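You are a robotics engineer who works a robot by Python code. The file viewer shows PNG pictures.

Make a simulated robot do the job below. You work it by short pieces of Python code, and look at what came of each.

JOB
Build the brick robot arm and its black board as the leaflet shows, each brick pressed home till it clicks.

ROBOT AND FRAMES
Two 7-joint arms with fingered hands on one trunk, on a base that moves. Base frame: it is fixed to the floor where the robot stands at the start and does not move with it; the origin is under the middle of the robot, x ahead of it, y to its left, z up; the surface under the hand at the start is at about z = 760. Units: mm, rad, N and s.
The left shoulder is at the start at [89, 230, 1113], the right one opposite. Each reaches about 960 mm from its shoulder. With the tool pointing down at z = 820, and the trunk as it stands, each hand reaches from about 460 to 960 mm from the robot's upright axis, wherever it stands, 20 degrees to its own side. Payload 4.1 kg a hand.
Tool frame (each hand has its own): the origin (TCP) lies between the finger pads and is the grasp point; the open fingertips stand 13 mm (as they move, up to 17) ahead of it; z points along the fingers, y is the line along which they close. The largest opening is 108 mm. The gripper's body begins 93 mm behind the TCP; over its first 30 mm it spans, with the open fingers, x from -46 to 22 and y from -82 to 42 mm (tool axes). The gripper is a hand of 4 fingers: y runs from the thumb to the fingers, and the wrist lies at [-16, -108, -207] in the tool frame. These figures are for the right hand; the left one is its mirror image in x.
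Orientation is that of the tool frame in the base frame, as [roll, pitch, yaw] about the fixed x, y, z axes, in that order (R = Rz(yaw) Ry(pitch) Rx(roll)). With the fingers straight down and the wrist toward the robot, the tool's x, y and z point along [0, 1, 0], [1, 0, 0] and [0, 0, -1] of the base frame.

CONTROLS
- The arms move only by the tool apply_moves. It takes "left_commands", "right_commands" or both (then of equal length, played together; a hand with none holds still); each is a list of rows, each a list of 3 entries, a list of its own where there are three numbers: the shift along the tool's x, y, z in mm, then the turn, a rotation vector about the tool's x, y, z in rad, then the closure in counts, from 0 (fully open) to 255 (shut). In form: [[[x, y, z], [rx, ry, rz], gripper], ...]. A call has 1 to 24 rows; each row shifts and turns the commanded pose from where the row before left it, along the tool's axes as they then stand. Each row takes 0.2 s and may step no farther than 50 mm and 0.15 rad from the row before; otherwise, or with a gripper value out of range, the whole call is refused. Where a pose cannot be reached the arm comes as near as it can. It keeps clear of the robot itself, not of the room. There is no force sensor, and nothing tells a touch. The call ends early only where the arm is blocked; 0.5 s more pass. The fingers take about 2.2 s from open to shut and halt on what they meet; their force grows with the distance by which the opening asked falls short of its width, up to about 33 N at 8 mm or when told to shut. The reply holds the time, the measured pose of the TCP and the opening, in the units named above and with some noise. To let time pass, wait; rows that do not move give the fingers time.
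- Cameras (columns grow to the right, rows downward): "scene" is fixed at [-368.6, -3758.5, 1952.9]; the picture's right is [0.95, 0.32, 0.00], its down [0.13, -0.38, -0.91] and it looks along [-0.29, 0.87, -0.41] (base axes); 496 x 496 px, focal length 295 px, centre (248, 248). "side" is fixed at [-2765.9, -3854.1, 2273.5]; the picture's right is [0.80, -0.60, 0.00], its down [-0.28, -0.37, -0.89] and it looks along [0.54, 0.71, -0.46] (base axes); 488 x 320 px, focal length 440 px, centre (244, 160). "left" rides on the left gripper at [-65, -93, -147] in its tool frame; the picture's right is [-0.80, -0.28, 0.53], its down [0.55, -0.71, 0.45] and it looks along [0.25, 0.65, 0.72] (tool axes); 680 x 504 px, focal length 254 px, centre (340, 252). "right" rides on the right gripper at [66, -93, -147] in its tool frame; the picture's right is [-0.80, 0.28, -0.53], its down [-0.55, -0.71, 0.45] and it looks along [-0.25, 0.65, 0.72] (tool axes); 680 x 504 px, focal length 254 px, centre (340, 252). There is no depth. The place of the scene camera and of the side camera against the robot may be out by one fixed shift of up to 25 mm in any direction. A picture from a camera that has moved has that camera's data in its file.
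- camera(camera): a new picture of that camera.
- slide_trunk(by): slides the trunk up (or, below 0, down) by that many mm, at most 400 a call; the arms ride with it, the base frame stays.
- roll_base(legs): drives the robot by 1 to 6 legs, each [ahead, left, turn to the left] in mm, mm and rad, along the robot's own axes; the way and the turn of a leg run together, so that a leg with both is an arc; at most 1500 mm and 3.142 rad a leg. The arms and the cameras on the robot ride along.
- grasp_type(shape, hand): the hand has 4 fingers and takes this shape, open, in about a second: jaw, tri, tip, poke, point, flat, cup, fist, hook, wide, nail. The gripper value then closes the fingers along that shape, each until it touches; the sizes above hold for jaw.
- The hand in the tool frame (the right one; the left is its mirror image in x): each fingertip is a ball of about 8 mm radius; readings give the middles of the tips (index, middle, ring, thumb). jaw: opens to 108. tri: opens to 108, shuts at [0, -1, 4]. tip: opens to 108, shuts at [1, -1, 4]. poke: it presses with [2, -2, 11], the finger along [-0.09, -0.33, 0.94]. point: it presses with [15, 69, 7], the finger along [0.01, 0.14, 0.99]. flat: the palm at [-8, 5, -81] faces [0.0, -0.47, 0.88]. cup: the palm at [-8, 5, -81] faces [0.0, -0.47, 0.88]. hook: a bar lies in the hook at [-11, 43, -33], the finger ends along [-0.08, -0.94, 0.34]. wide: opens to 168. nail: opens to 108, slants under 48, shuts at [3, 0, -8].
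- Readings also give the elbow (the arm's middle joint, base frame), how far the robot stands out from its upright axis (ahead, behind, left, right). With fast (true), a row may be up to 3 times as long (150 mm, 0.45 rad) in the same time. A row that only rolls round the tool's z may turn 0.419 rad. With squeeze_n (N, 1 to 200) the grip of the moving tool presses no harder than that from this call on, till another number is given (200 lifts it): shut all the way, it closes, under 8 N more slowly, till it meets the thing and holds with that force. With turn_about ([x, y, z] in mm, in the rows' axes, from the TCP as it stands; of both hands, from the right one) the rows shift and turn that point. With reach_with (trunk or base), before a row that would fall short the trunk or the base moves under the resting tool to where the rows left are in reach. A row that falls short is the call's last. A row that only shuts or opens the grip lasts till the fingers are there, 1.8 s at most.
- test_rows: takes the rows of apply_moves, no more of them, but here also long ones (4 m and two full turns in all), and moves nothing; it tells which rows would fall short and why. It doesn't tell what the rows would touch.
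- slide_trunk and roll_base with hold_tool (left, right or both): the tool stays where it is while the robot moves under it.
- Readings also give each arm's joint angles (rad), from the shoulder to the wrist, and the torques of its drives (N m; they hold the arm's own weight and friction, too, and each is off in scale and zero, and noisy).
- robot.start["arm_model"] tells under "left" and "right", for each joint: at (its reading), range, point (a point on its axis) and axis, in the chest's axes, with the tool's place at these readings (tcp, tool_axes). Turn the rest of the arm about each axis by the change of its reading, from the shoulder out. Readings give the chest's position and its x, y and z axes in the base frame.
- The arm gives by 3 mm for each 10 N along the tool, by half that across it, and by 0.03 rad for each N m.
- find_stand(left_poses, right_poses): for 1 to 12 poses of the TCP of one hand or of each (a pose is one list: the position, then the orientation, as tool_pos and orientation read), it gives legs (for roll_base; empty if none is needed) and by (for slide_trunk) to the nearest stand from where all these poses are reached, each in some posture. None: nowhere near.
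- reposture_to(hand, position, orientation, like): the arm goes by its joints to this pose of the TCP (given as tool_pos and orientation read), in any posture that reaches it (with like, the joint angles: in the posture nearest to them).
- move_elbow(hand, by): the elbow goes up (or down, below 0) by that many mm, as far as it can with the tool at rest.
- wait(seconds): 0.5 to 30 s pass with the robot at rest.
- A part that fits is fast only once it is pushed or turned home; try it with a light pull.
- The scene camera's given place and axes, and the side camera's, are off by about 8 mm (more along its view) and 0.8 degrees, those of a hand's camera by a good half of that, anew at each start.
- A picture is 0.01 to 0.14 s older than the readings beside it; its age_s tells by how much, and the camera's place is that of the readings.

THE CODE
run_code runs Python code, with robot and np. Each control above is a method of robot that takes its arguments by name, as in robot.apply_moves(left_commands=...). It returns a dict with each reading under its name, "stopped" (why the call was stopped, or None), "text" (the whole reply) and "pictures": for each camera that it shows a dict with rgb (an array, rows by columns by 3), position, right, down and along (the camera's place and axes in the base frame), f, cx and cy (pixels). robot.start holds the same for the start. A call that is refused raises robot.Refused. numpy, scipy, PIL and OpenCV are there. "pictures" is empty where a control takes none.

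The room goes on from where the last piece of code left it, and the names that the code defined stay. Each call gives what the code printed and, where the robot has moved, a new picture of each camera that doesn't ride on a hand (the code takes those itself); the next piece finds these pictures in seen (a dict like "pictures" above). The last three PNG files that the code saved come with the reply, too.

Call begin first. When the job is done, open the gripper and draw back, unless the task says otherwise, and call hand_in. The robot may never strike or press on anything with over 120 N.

Request:
begin()

```text
The code runs in /workdir/runs/start0.
time_s: 0.0
left_tool_pos: [435.4, 352.8, 1161.9]
left_orientation: [-3.14, -0.001, 1.571]
left_finger_gap: 107.6
left_shape: jaw
left_fingertips: [[-8.6, 61.2, 3.3], [10.5, 61.0, 4.0], [27.6, 61.4, -0.2], [7.0, -60.7, 1.8]]
left_joint angles: [2.084, -0.072, 1.356, 2.028, -1.522, -2.014, -1.454]
left_joint torques: [18.18, 5.55, -7.54, -3.82, 0.02, 0.15, -0.1]
left_elbow: [403.9, 68.2, 1259.7]
right_tool_pos: [588.6, -164.3, 1063.1]
right_orientation: [-3.138, -0.002, 1.569]
right_finger_gap: 107.8
right_shape: jaw
right_fingertips: [[9.1, 61.7, 3.6], [-10.5, 62.0, 4.1], [-27.5, 61.6, 0.2], [-6.8, -60.8, 1.2]]
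right_joint angles: [1.396, 1.037, -0.696, 1.876, -1.925, 1.752, -2.14]
right_joint torques: [19.85, 6.15, 9.16, -1.44, 0.16, -0.35, 0.23]
right_elbow: [388.7, -473.7, 1146.9]
trunk travel left (down, up): [-589.0, 351.0]
robot x, y, heading: [2.7, -1.2, -0.0]
stands out: [670.0, 289.0, 410.0, 555.0]
chest position: [4.0, -1.1, 1082.4]
chest axes: [[1.0, 0.0, -0.0041], [0.0, 1.0, 0.0008], [0.0041, -0.0008, 1.0]]
at 0 s; pictures: scene, side
```

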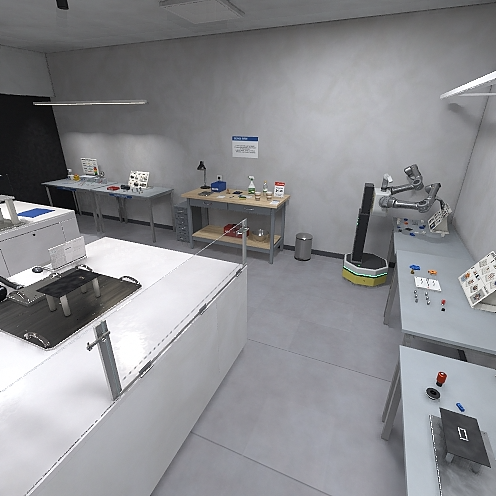

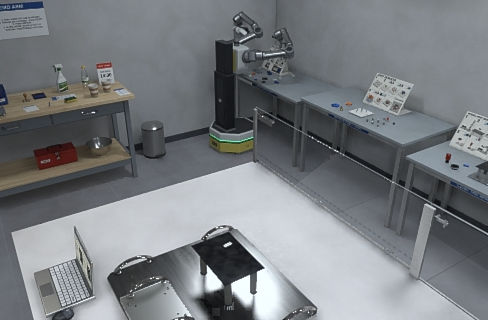

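```python
from PIL import Image
import numpy as np
print(robot.start.keys())
print(robot.start["arm_model"])
for c in ["left","right"]:
    r = robot.camera(camera=c)
    p = r["pictures"][c]
    print({k:v for k,v in p.items() if k!='rgb'})
    Image.fromarray(p["rgb"]).save(f"{c}.png")
print(r["text"])
```

```text
dict_keys(['stopped', 'text', 'time_s', 'left_tool_pos', 'left_orientation', 'left_finger_gap', 'left_shape', 'left_fingertips', 'left_joint angles', 'left_joint torques', 'left_elbow', 'right_tool_pos', 'right_orientation', 'right_finger_gap', 'right_shape', 'right_fingertips', 'right_joint angles', 'right_joint torques', 'right_elbow', 'trunk travel left (down, up)', 'robot x, y, heading', 'stands out', 'chest position', 'chest axes', 'pictures', 'arm_model'])
{'left': {'at': [2.08357, -0.07138, 1.35542, 2.0272, -1.52228, -2.01359, -1.45421], 'range': [[-1.15192, 2.96706], [-0.40143, 2.56563], [-2.56563, 2.56563], [0.03491, 2.51327], [-2.86234, 2.86234], [-2.00713, 2.00713], [-3.00197, 3.00197]], 'point': [[65.6, 166.5, 0.4], [84.4, 230.5, 31.4], [177.5, 175.2, 69.7], [401.1, 70.2, 178.3], [408.2, 162.1, 238.9], [317.3, 371.2, 290.2], [350.7, 371.1, 246.5]], 'axis': [[0.0012, -0.9556, -0.2948], [-0.494, -0.2569, 0.8307], [-0.8106, 0.4816, -0.3331], [-0.5498, -0.43, 0.7162], [0.1763, -0.8978, -0.4037], [0.7889, -0.1164, 0.6034], [-0.6075, 0.0008, 0.7943]], 'slides': [False, False, False, False, False, False, False], 'tcp': [426.9, 354.8, 84.0], 'tool_axes': [[0.0005, 1.0, -0.0007], [1.0, -0.0005, 0.0071], [0.0071, -0.0007, -1.0]]}, 'right': {'at': [1.39679, 1.03707, -0.69604, 1.87571, -1.92475, 1.75249, -2.1396], 'range': [[-1.15192, 2.96706], [-0.40143, 2.56563], [-2.56563, 2.56563], [0.03491, 2.51327], [-2.86234, 2.86234], [-2.00713, 2.00713], [-3.00197,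 3.00197]], 'point': [[65.6, -164.8, 0.7], [86.9, -233.1, 18.0], [170.6, -311.2, 27.2], [383.5, -472.8, 64.7], [443.5, -399.4, 121.1], [469.6, -178.2, 192.0], [503.0, -178.3, 148.3]], 'axis': [[-0.0012, -0.9551, 0.2963], [-0.1692, -0.2918, -0.9414], [0.7289, -0.68, 0.0797], [-0.4006, -0.3292, 0.8551], [0.3108, 0.8291, 0.4648], [-0.6697, 0.538, -0.512], [0.6073, -0.0001, -0.7945]], 'slides': [False, False, False, False, False, False, False], 'tcp': [579.3, -162.1, -14.2], 'tool_axes': [[-0.0005, 1.0, -0.0005], [1.0, 0.0005, 0.0069], [0.0069, -0.0005, -1.0]]}}
{'position': array([ 343.9,  286.7, 1311.2]), 'right': array([-0.2843, -0.7967, -0.5334]), 'down': array([-0.7065,  0.5502, -0.4452]), 'along': array([ 0.6481,  0.2503, -0.7192]), 'f': 254.5, 'cx': 340.0, 'cy': 252.0, 'age_s': 0.023}
{'position': array([ 495.4,  -96.8, 1212.2]), 'right': array([ 0.2837, -0.7983,  0.5314]), 'down': array([-0.7065, -0.5487, -0.4471]), 'along': array([ 0.6484, -0.2486, -0.7196]), 'f': 254.5, 'cx': 340.0, 'cy': 252.0, 'age_s': 0.04}
taken
at 0 s; pictures: left.png, right.png
```

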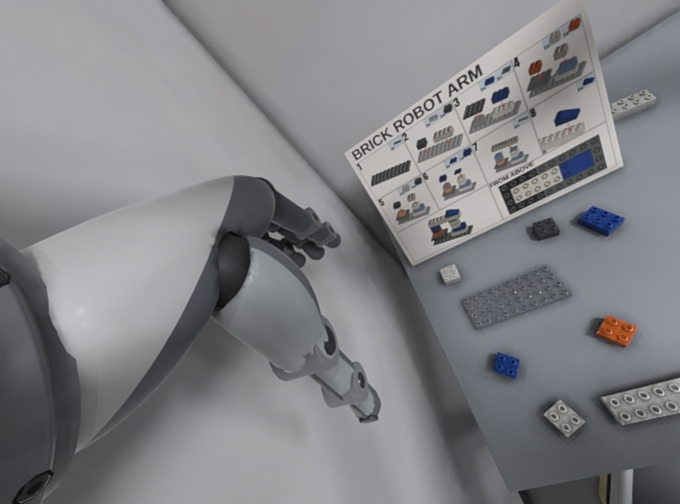

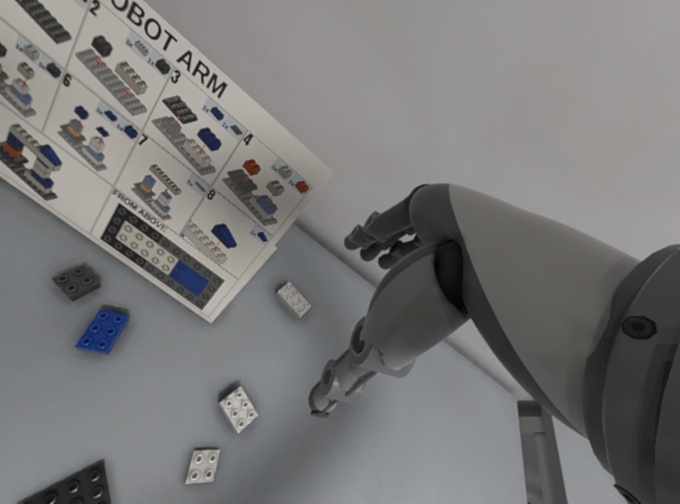

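```python
import cv2, json
from scipy.spatial.transform import Rotation as Rot
np.set_printoptions(precision=2, suppress=True, linewidth=150)
S = dict(robot.start)
def upd(r):
    for k,v in r.items():
        if k not in ('pictures',): S[k]=v
    if r.get('stopped'): print("STOPPED:", r['stopped'])
    return r
def RofO(o): return Rot.from_euler('xyz', o).as_matrix()
def pose(h): return np.array(S[h+'_tool_pos'],float), RofO(S[h+'_orientation'])
PICS=[]
def cam(c, save=None, scale=1):
    r = robot.camera(camera=c); p=r['pictures'][c]; PICS.append(p); p['cam']=c; p['id']=len(PICS)-1
    if save:
        im=Image.fromarray(p['rgb'])
        if scale!=1: im=im.resize((int(im.width*scale),int(im.height*scale)),Image.LANCZOS)
        im.save(save)
    return p
def proj(p, X):
    X=np.asarray(X,float); d=X-p['position']
    z=d@p['along']
    return np.stack([p['cx']+p['f']*(d@p['right'])/z, p['cy']+p['f']*(d@p['down'])/z],-1)
def ray(p,u,v):
    d=p['along']+p['right']*(u-p['cx'])/p['f']+p['down']*(v-p['cy'])/p['f']
    return d/np.linalg.norm(d)
def onz(p,u,v,z):
    d=ray(p,u,v); t=(z-p['position'][2])/d[2]; return p['position']+t*d
def tri(obs):
    A=np.zeros((3,3)); b=np.zeros(3)
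    for p,u,v in obs:
        d=ray(p,u,v); M=np.eye(3)-np.outer(d,d); A+=M; b+=M@p['position']
    X=np.linalg.solve(A,b)
    return X,[float(np.linalg.norm(proj(p,X)-[u,v])) for p,u,v in obs]
def ortho(p,z,x0,x1,y0,y1,res=1.0,grid=50):
    # image: up = +x, left = +y
    xs=np.arange(x1,x0,-1/res); ys=np.arange(y1,y0,-1/res)
    X,Y=np.meshgrid(xs,ys,indexing='ij')
    P=np.stack([X,Y,np.full_like(X,z)],-1)
    uv=proj(p,P).astype(np.float32)
    bad=((P-p['position'])@p['along'])<=1
    uv[bad]=-100
    im=cv2.remap(p['rgb'],uv[...,0],uv[...,1],cv2.INTER_CUBIC)
    im=np.ascontiguousarray(im)
    if grid:
        for x in np.arange(np.ceil(x0/grid)*grid,x1,grid):
            r=int(round((x1-x)*res)); cv2.line(im,(0,r),(8,r),(255,255,0),1); cv2.putText(im,str(int(x)),(10,r+4),0,0.4,(255,255,0),1)
        for y in np.arange(np.ceil(y0/grid)*grid,y1,grid):
            c=int(round((y1-y)*res)); cv2.line(im,(c,0),(c,8),(255,255,0),1); cv2.putText(im,str(int(y)),(c-12,20),0,0.4,(255,255,0),1)
    return im
def sv(im,name): Image.fromarray(im).save(name)
pl=cam('left'); pr=cam('right')
sv(ortho(pl,765,250,1000,-450,450,1.2),'ol.png')
sv(ortho(pr,765,250,1000,-450,450,1.2),'or.png')
```

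```text
at 0 s; pictures: ol.png, or.png
```

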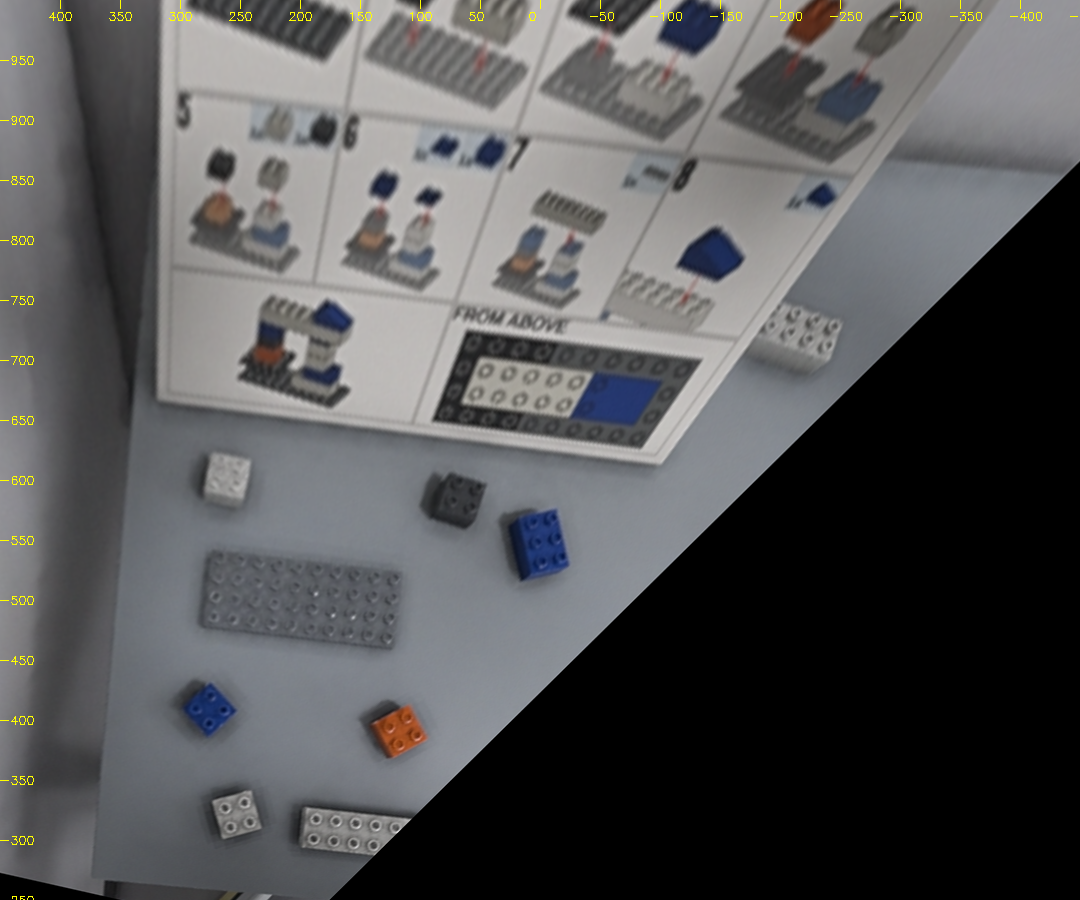

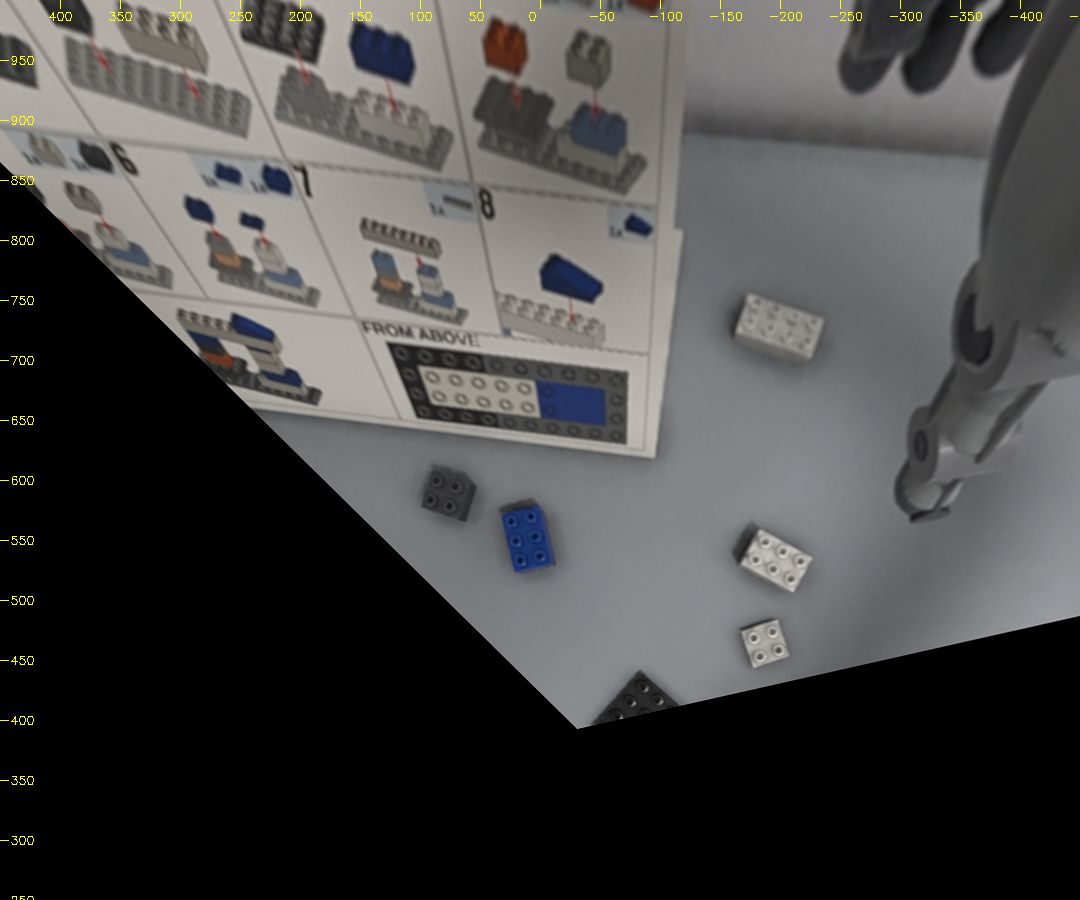

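```python
print(tri([(pl,623,166),(pr,211,323)]))
print(tri([(pl,516,62),(pr,247,141)]))  # '4'
print(tri([(pl,532,114),(pr,207,191)]))  # '8'
print(tri([(pl,457,102),(pr,176,76)]))  # '3'
print(tri([(pl,478,154),(pr,143,139)]))  # '7'
print(tri([(pl,602,217),(pr,103,331)]))  # blue
sv(cv2.resize(pl['rgb'][0:300,320:680],None,fx=3.5,fy=3.5,interpolation=cv2.INTER_CUBIC),'a.png')
sv(cv2.resize(pr['rgb'][0:340,0:360],None,fx=3.2,fy=3.2,interpolation=cv2.INTER_CUBIC),'b.png')
ps=robot.start['pictures']['scene']
sv(cv2.resize(ps['rgb'][140:320,320:496],None,fx=6,fy=6,interpolation=cv2.INTER_CUBIC),'c.png')
```

```text
(array([614.28, -96.64, 768.53]), [2.423472574749959, 2.535490638636921])
(array([753.8 , -11.25, 994.6 ]), [0.07882826148938876, 0.10996742568593436])
(array([708.49,  -0.53, 923.24]), [1.9719660198810538, 2.71198524307075])
(array([767.19,  87.73, 995.35]), [1.1037370099931703, 1.7381946250806513])
(array([723.07,  96.35, 911.  ]), [5.016399642378604, 7.70666899773182])
(array([544.81,   5.  , 783.31]), [2.1635121830365054, 2.7697512594403126])
at 0 s; pictures: a.png, b.png, c.png
```

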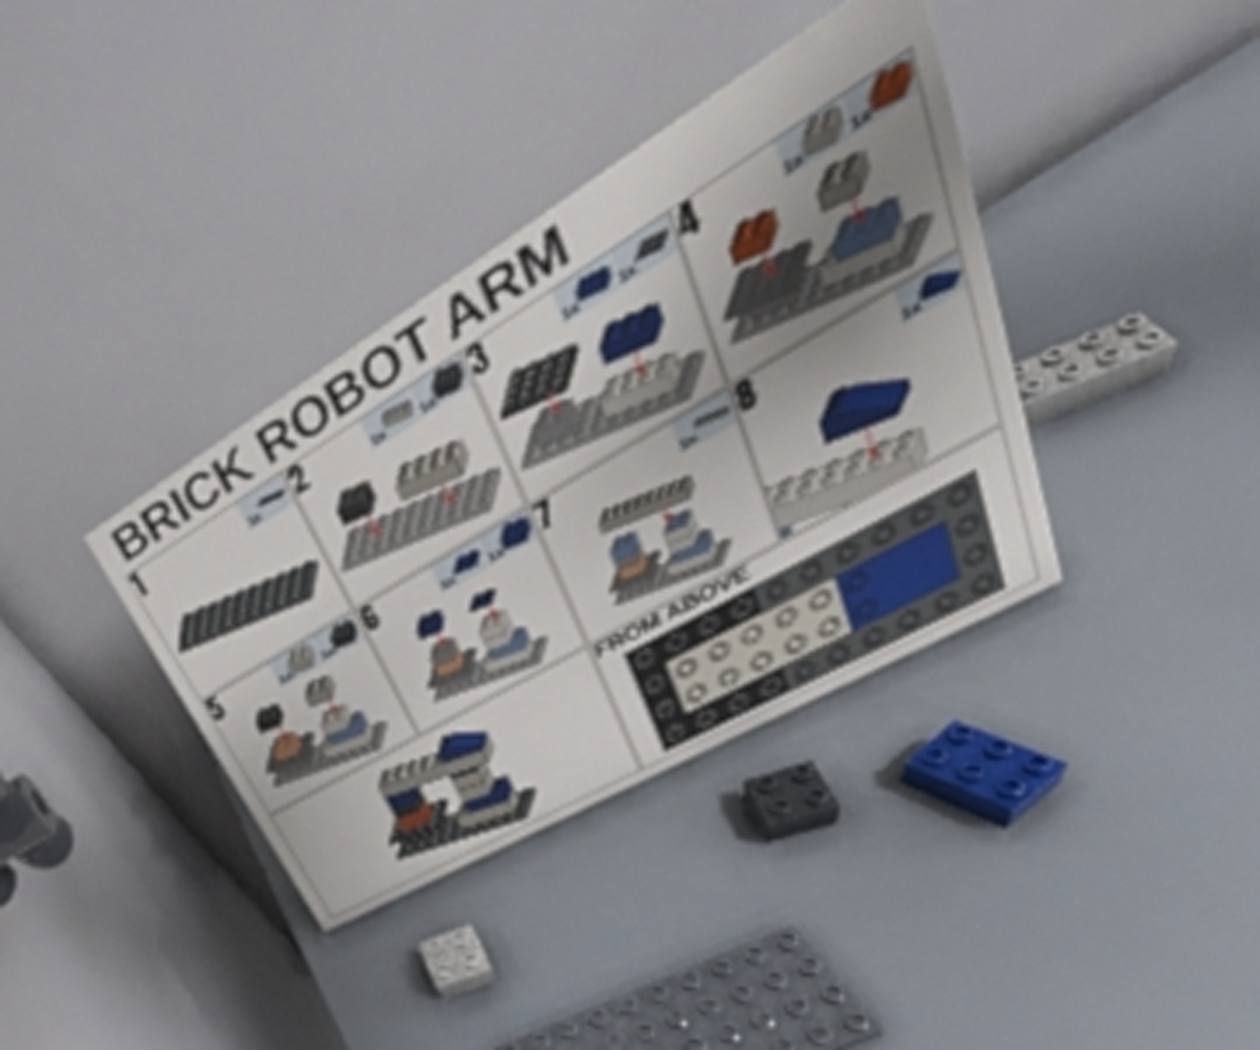

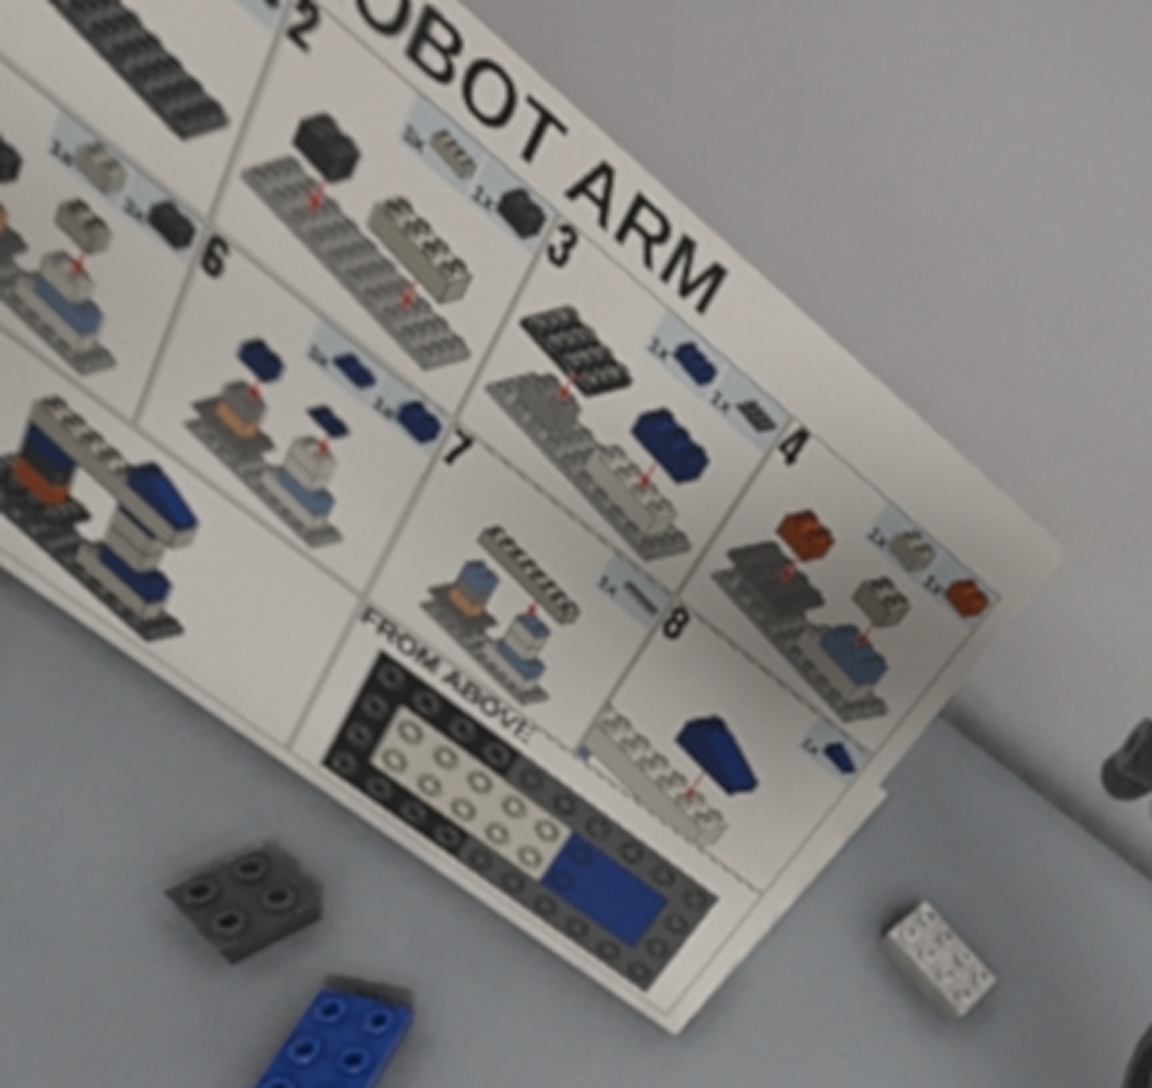

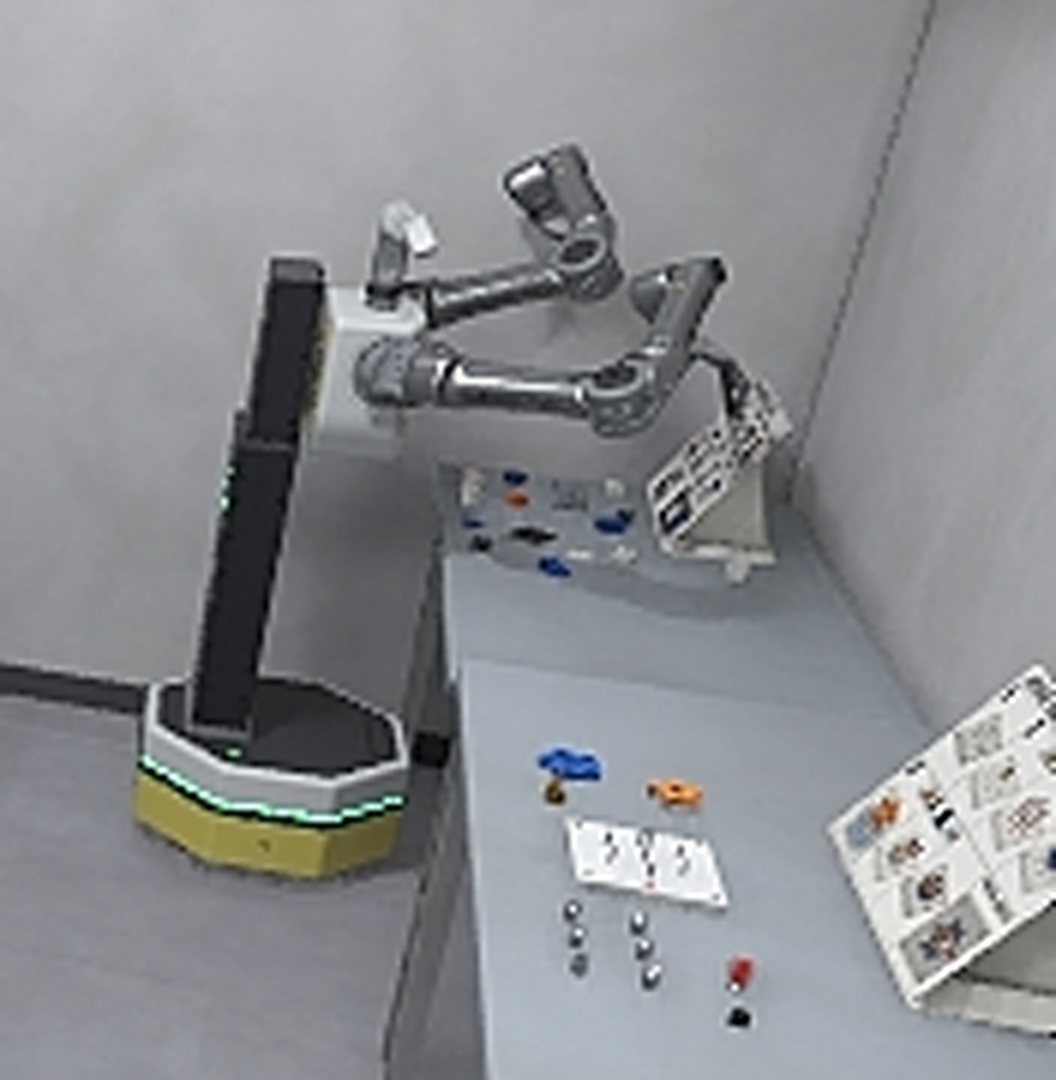

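```python
print(onz(ps,391.7,267.5,0),onz(ps,323.3,255.8,0), onz(ps,320+440/6,140+465/6,760), onz(ps,320+790/6,140+500/6,760), onz(ps,320+462/6,140+660/6,760),onz(ps,320+920/6,140+720/6,760))
CMD={h:pose(h) for h in ('left','right')}
GRIP={'left':0,'right':0}
R0=np.array([[0,1,0],[1,0,0],[0,0,-1]],float)
def Rz(a): return Rot.from_euler('z',a,degrees=True).as_matrix()
def Ry(a): return Rot.from_euler('y',a,degrees=True).as_matrix()
def Rx(a): return Rot.from_euler('x',a,degrees=True).as_matrix()
def rows_to(p0,Ra,p1,Rb,g,step=40,astep=0.12,n=None):
    rv=Rot.from_matrix(Ra.T@Rb).as_rotvec()
    if n is None: n=max(1,int(np.ceil(np.linalg.norm(p1-p0)/step-1e-9)),int(np.ceil(np.linalg.norm(rv)/astep-1e-9)))
    rows=[]; R=Ra.copy(); dR=Rot.from_rotvec(rv/n).as_matrix()
    for i in range(n):
        rows.append([list(map(float,R.T@((p1-p0)/n))),list(map(float,rv/n)),int(g)]); R=R@dR
    return rows
def sync(h=None):
    for k in ([h] if h else ['left','right']): CMD[k]=pose(k)
def err(h):
    p,R=pose(h); return p-CMD[h][0], np.degrees(Rot.from_matrix(R@CMD[h][1].T).as_rotvec())
def move(h,p=None,R=None,g=None,step=40,astep=0.12,quiet=False,n=None,**kw):
    p0,Ra=CMD[h]; p=p0 if p is None else np.array(p,float); R=Ra if R is None else R
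    if g is not None: GRIP[h]=g
    rows=rows_to(p0,Ra,p,R,GRIP[h],step,astep,n)
    for i in range(0,len(rows),24):
        r=upd(robot.apply_moves(**{h+'_commands':rows[i:i+24]},**kw))
        if r['stopped']:
            print(r['text']); sync(h); return r
    CMD[h]=(p,R)
    if not quiet:
        e=err(h); print(h,'at',pose(h)[0],'err',e[0],e[1],'gap',S[h+'_finger_gap'],'t',S['time_s'])
    return r
def test(h,p,R):
    p0,Ra=CMD[h]; rows=rows_to(p0,Ra,np.array(p,float),R,GRIP[h],50,0.15)
    if len(rows)>24: rows=rows_to(p0,Ra,np.array(p,float),R,GRIP[h],n=24)
    r=robot.test_rows(**{h+'_commands':rows}); print(r['text']); return r
test('right',[560,-60,960],R0)
```

```text
[373.4  412.47   0.  ] [-584.46  495.85    0.  ] [245.57 311.89 760.  ] [898.99 290.52 760.  ] [ 171.14 -793.08  760.  ] [ 804.95 -812.28  760.  ]
every row is in reach
right fingertips at the last pose, as now bent (base frame): [[619.0, -50.0, 956.0], [620.0, -69.0, 956.0], [620.0, -87.0, 961.0], [497.0, -66.0, 958.0]]
at 0 s; pictures: scene, side
```

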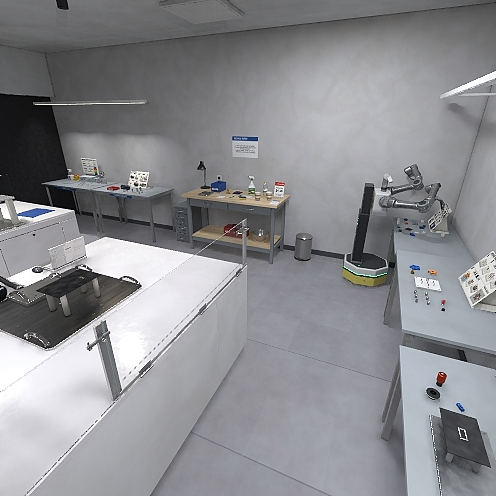

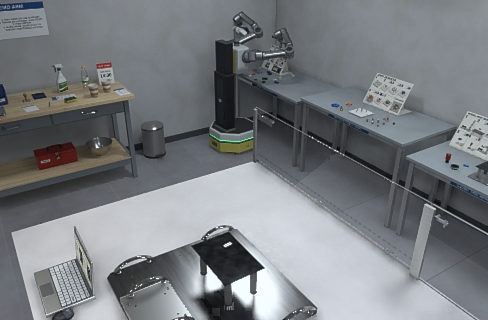

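```python
r=upd(robot.roll_base(legs=[[-200,0,0],[0,-150,0]])); print(r['text']); sync()
pl2=cam('left','left.png',1.5); pr2=cam('right','right.png',1.5)
```

```text
time_s: 3.0
left_tool_pos: [235.6, 195.5, 1164.8]
left_orientation: [-3.14, -0.004, 1.576]
left_finger_gap: 107.6
left_shape: jaw
left_fingertips: [[-8.6, 61.2, 3.3], [10.5, 61.0, 4.0], [27.6, 61.4, -0.2], [7.0, -60.7, 1.8]]
left_joint angles: [2.084, -0.072, 1.354, 2.028, -1.524, -2.014, -1.454]
left_joint torques: [18.05, 5.83, -7.3, -3.7, 0.1, 0.27, -0.02]
left_elbow: [206.7, -87.7, 1260.1]
right_tool_pos: [390.7, -319.7, 1062.4]
right_orientation: [-3.14, -0.004, 1.578]
right_finger_gap: 107.8
right_shape: jaw
right_fingertips: [[9.1, 61.7, 3.6], [-10.5, 62.0, 4.1], [-27.5, 61.6, 0.2], [-6.8, -60.8, 1.2]]
right_joint angles: [1.396, 1.038, -0.695, 1.874, -1.923, 1.752, -2.14]
right_joint torques: [19.6, 6.03, 9.22, -1.41, 0.29, -0.5, 0.25]
right_elbow: [190.4, -627.6, 1144.6]
trunk travel left (down, up): [-589.0, 351.0]
robot x, y, heading: [-199.8, -156.1, 0.006]
stands out: [670.0, 289.0, 408.0, 557.0]
chest position: [-193.0, -159.4, 1081.5]
chest axes: [[1.0, 0.0062, -0.004], [-0.0062, 1.0, 0.002], [0.004, -0.002, 1.0]]
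at 3 s; pictures: scene, side, left.png, right.png
```

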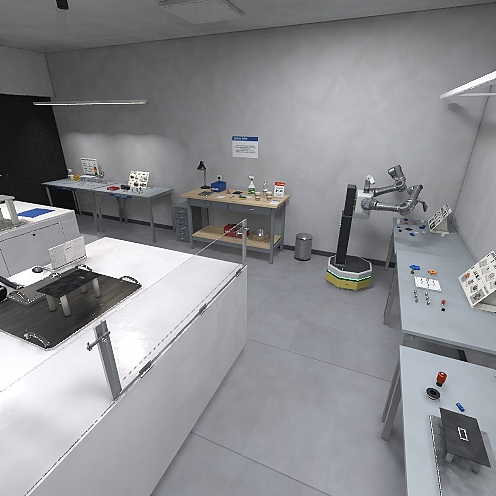

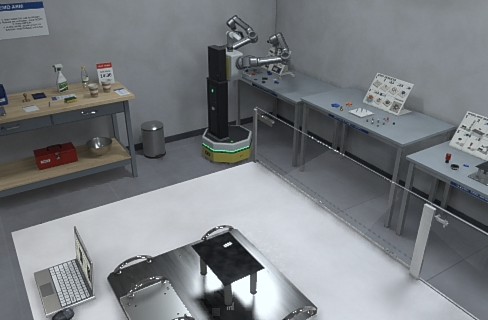

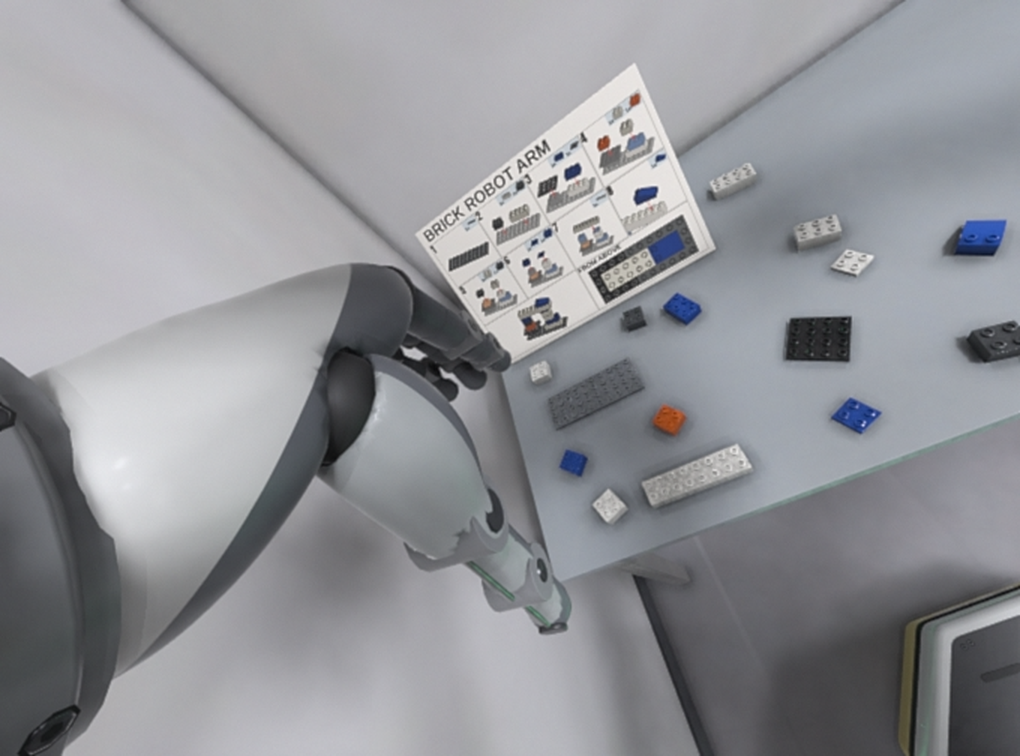

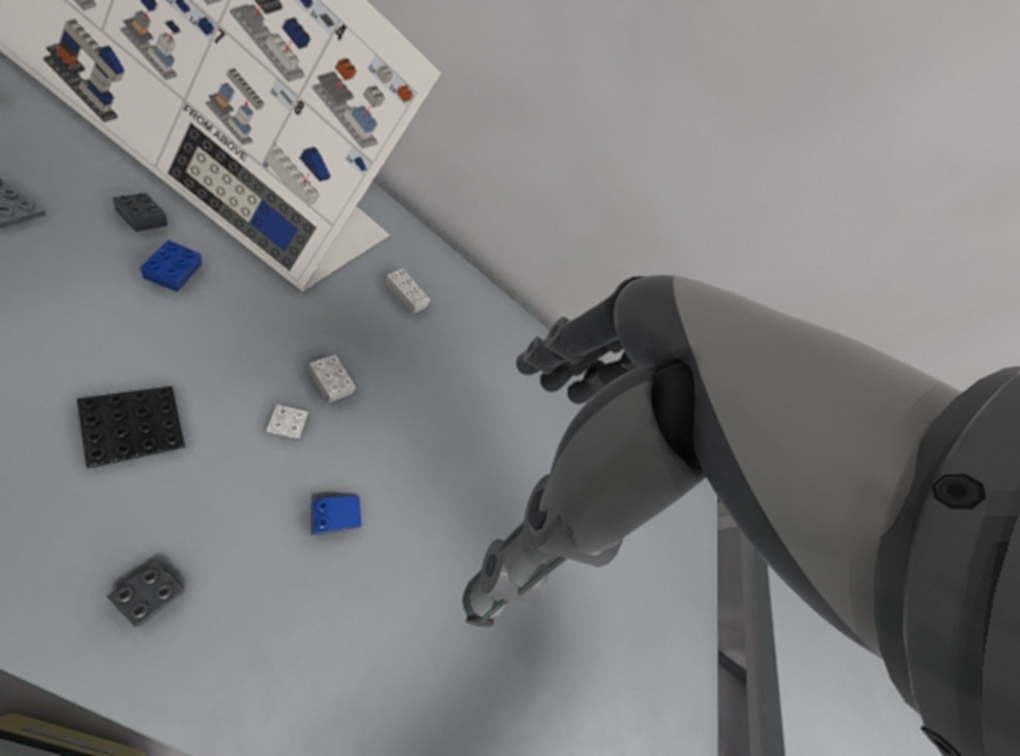

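```python
sv(ortho(pl2,770,200,850,-450,450,1.4),'ol.png')
sv(ortho(pr2,770,200,850,-450,450,1.4),'or.png')
test('left',[500,250,1000],R0)
test('right',[520,-80,960],R0)
print(robot.find_stand(right_poses=[[500,195,800,np.pi,0,np.pi/2],[600,260,780,np.pi,0,np.pi/2],[720,-200,780,np.pi,0,np.pi/2],[300,-200,780,np.pi,0,np.pi/2]])['text'])
```

```text
every row is in reach
left fingertips at the last pose, as now bent (base frame): [[560.0, 244.0, 995.0], [560.0, 263.0, 995.0], [561.0, 281.0, 999.0], [438.0, 260.0, 997.0]]
every row is in reach
right fingertips at the last pose, as now bent (base frame): [[580.0, -69.0, 957.0], [581.0, -88.0, 957.0], [581.0, -106.0, 961.0], [458.0, -85.0, 959.0]]
legs: [[225.0, 300.0, 0.0]]
by: 100.0
at 3 s; pictures: scene, side, ol.png, or.png
```

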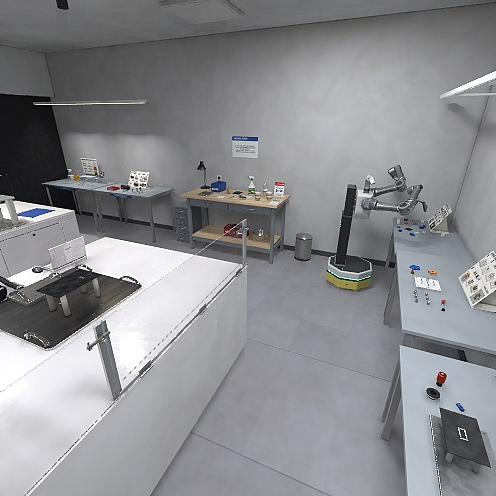

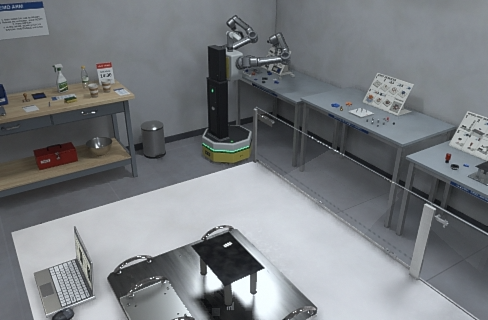

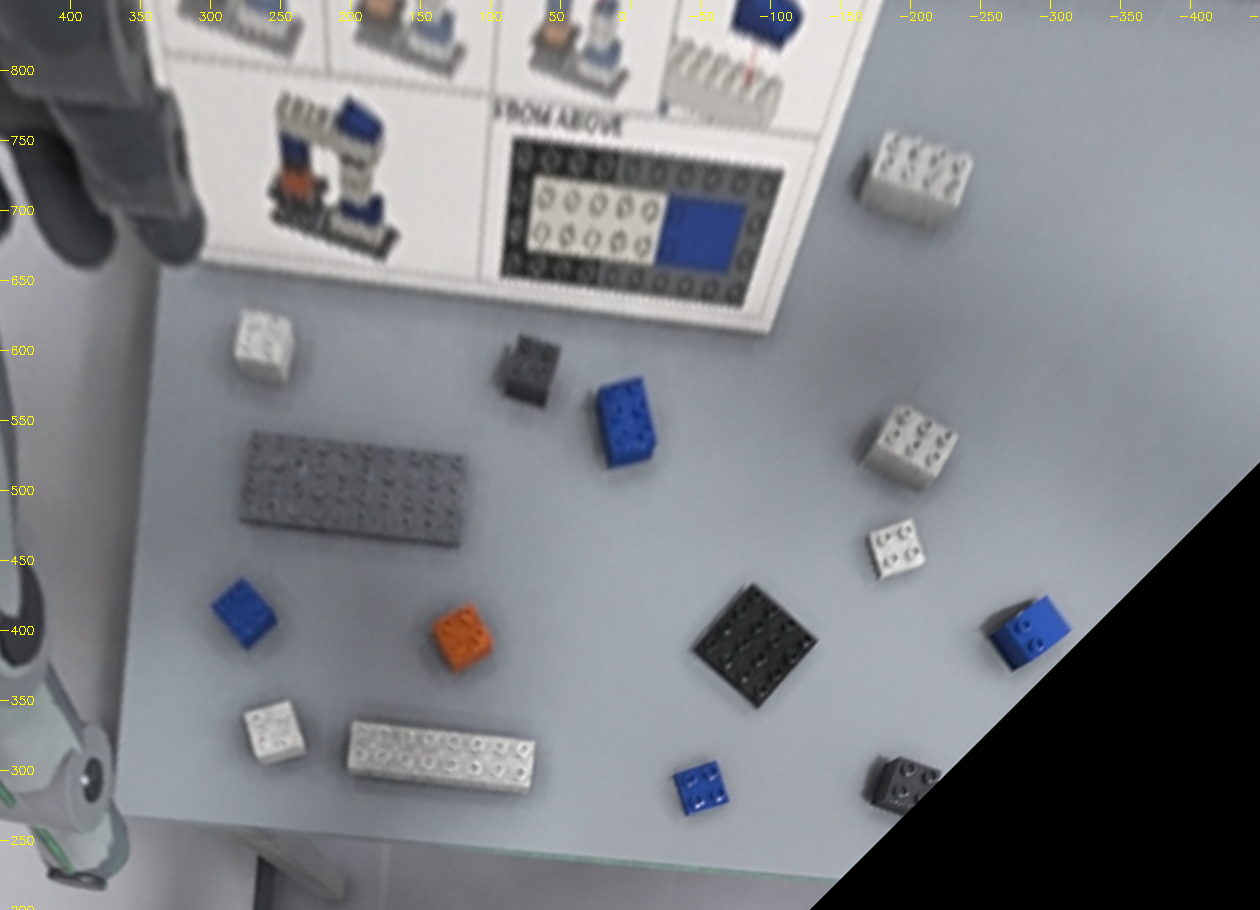

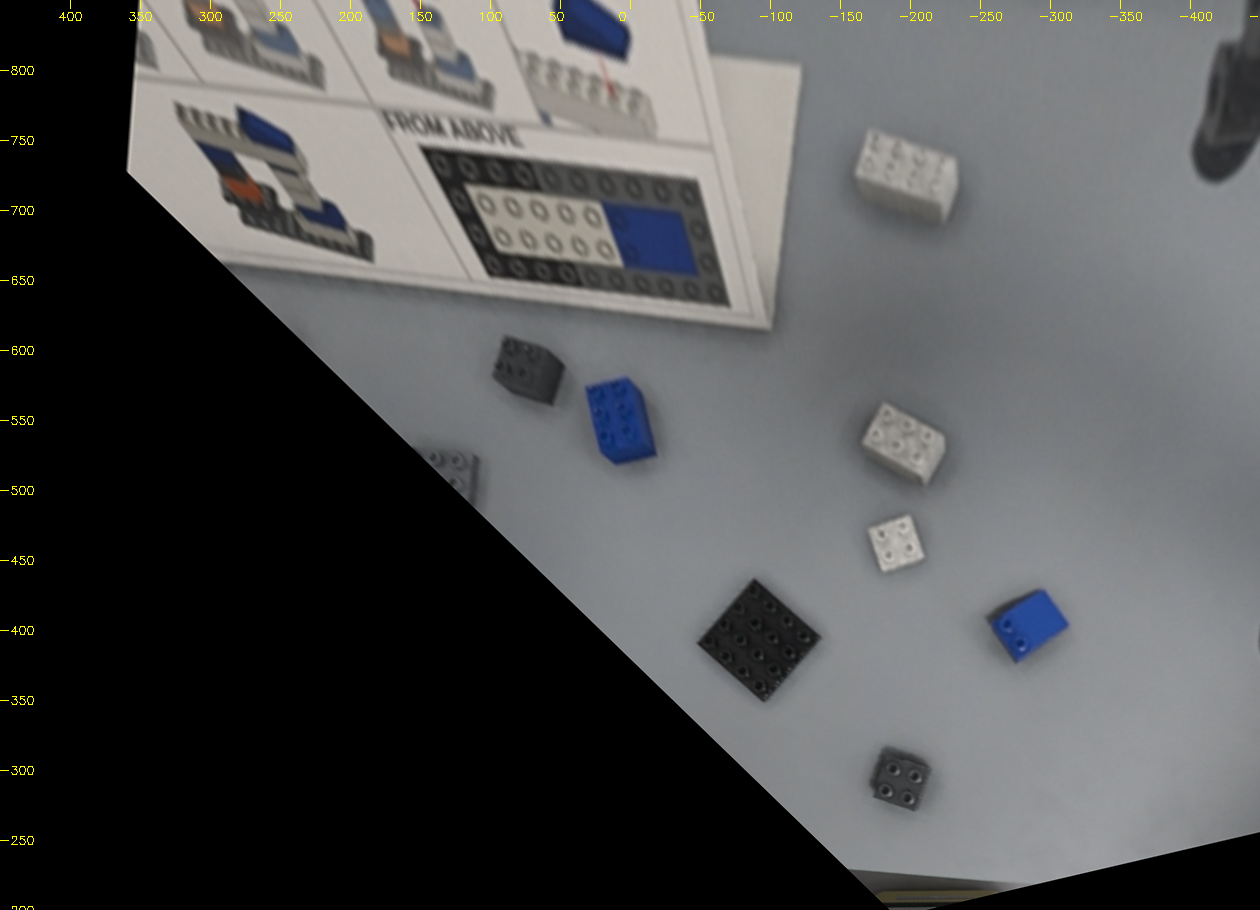

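```python
LB=np.array([614.,-97,768]); Lu=np.array([-0.117,-0.993,0]); 
Lv=np.array([0.993*0.5,-0.117*0.5,0.866]); Ln=np.cross(Lu,Lv); print(Ln)
def leaf(p,u0=-430,u1=10,v0=-10,v1=310,res=3):
    us=np.arange(u0,u1,1/res); vs=np.arange(v1,v0,-1/res)
    U,V=np.meshgrid(us,vs)
    P=LB+U[...,None]*Lu+V[...,None]*Lv
    uv=proj(p,P).astype(np.float32)
    return cv2.remap(p['rgb'],uv[...,0],uv[...,1],cv2.INTER_LANCZOS4)
move('left',[500,230,1000],R0)
print(S['left_joint angles'],S['left_elbow'],S['stands out'])
p=cam('left','left.png',1.5); sv(leaf(p),'leaf.png')
```

```text
[-0.86  0.1   0.5 ]
left at [499.4 232.3 999.9] err [-0.6  2.3 -0.1] [-0.29 -0.03  0.01] gap 107.6 t 5.2
[1.995, 0.009, 2.004, 1.443, -1.292, -1.29, -1.108] [235.6, -45.2, 1228.0] [782.0, 289.0, 452.0, 556.0]
at 5 s; pictures: scene, side, left.png, leaf.png
```

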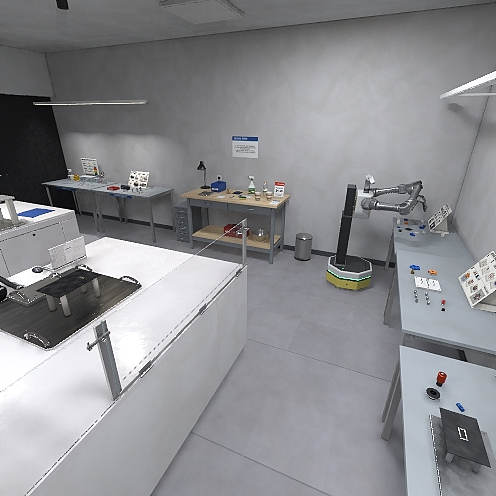

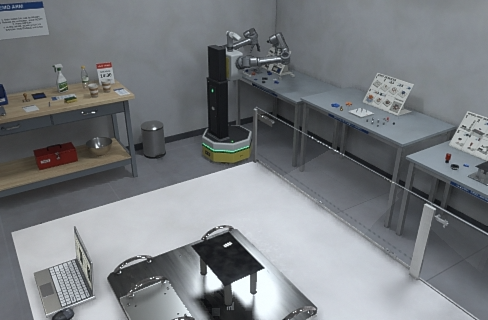

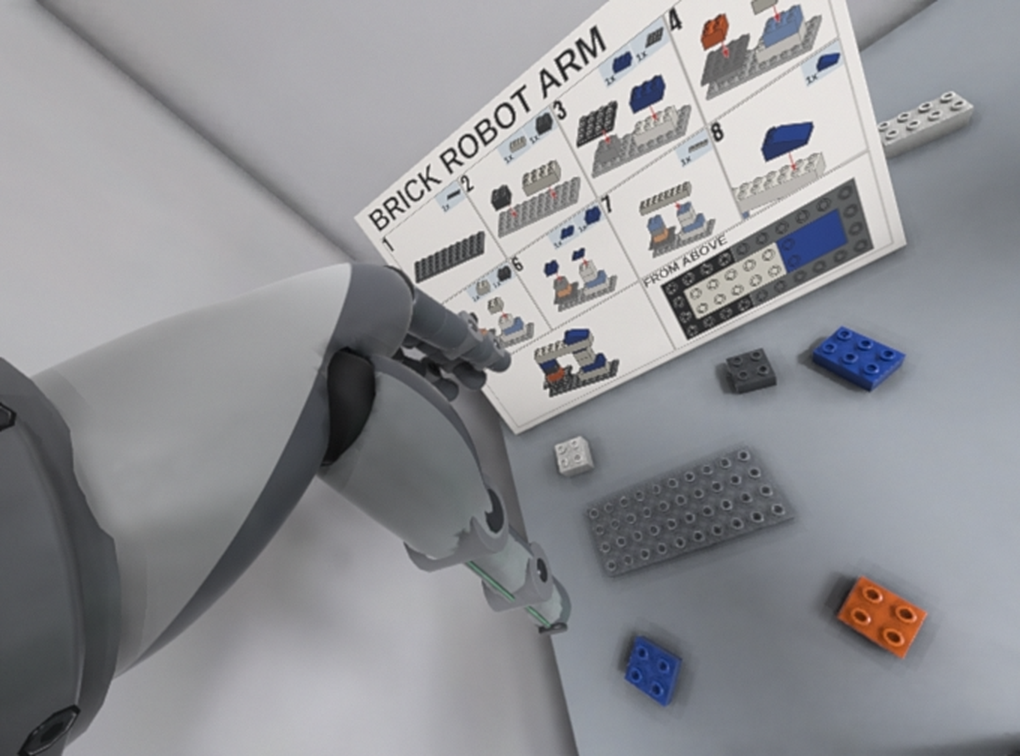

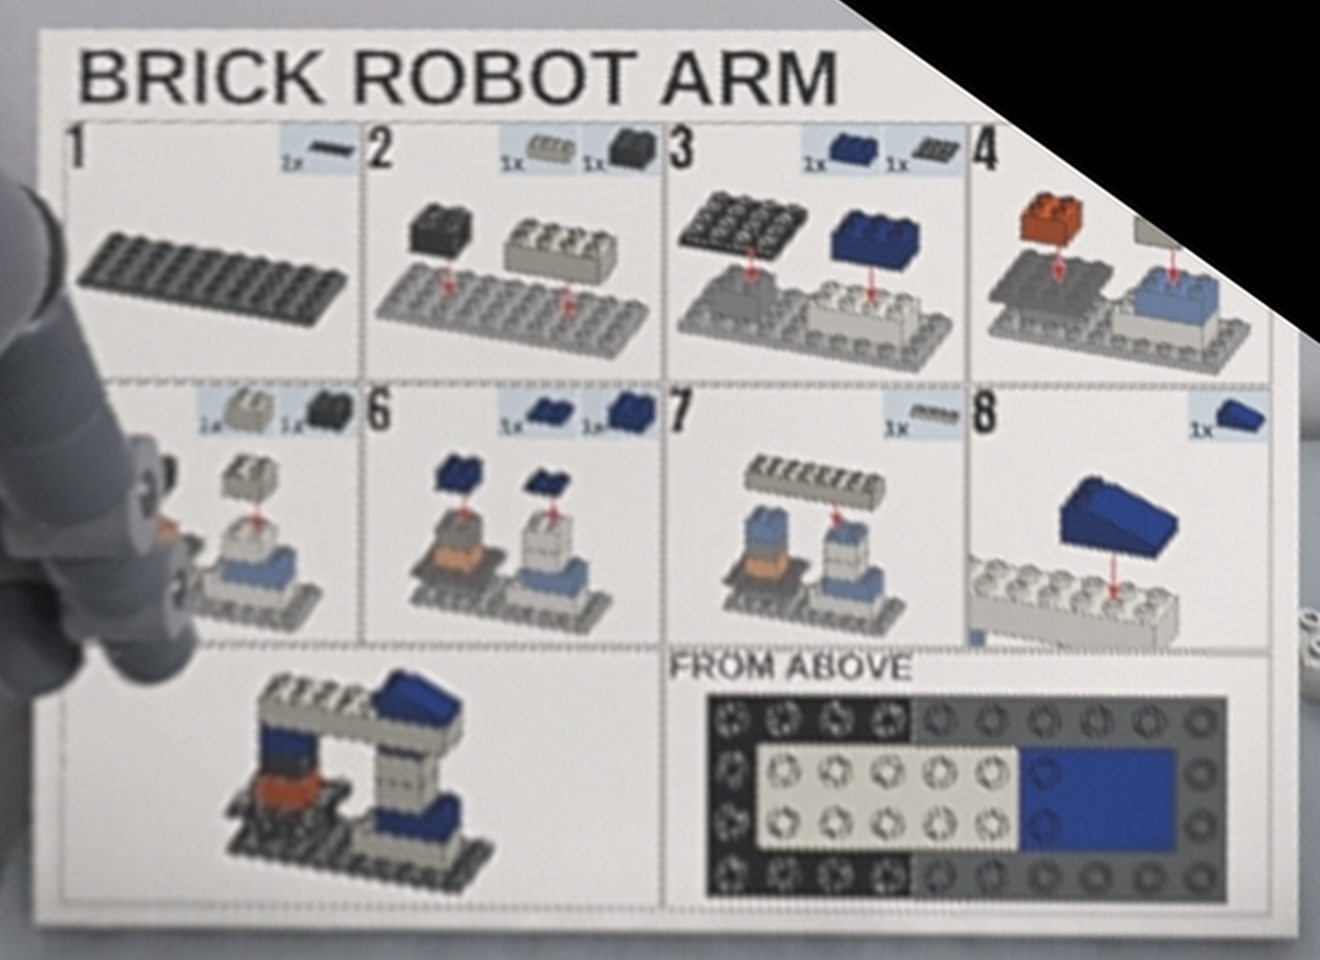

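```python
HAND_BOX=np.array([[x,y,z] for x in(-51,28) for y in(-70,80) for z in(-140,15)],float)
def leafclear(h,p,R):
    B=HAND_BOX.copy()
    if h=='left': B[:,0]*=-1
    P=np.array(p)+B@R.T
    return ((P-LB)@Ln).min()
tp=[590,250,925]; tR=Rz(25)@R0
print(leafclear('left',tp,tR))
r=test('left',tp,tR)
```

```text
55.10768196962826
every row is in reach
left fingertips at the last pose, as now bent (base frame): [[648.0, 271.0, 919.0], [641.0, 288.0, 919.0], [633.0, 305.0, 923.0], [531.0, 234.0, 922.0]]
at 5 s; pictures: scene, side
```

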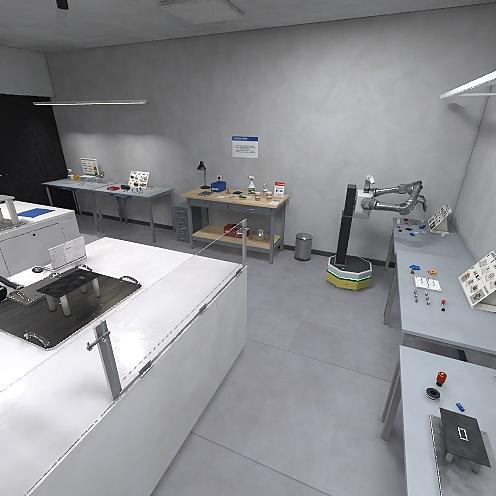

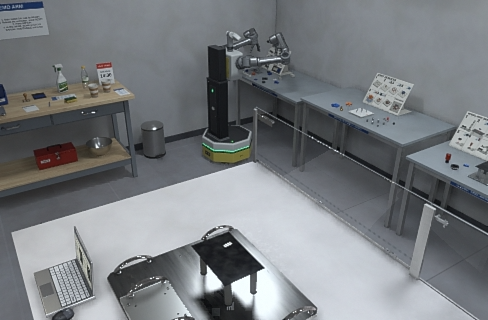

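```python
move('left',tp,tR)
print(S['left_joint angles'],S['left_elbow'],S['stands out'])
p=cam('left','left.png',1.5); sv(leaf(p,-330,-110,90,280,6),'leaf.png'); sv(leaf(p,-430,-200,0,190,6),'leaf2.png')
```

```text
left at [589.3 254.6 924. ] err [-0.7  4.6 -1. ] [-0.37 -0.01  0.05] gap 107.6 t 7.1
[1.773, -0.005, 1.951, 1.103, -1.433, -0.977, -0.387] [258.3, -23.7, 1140.9] [865.0, 289.0, 473.0, 555.0]
at 7 s; pictures: scene, side, left.png, leaf.png, leaf2.png
```

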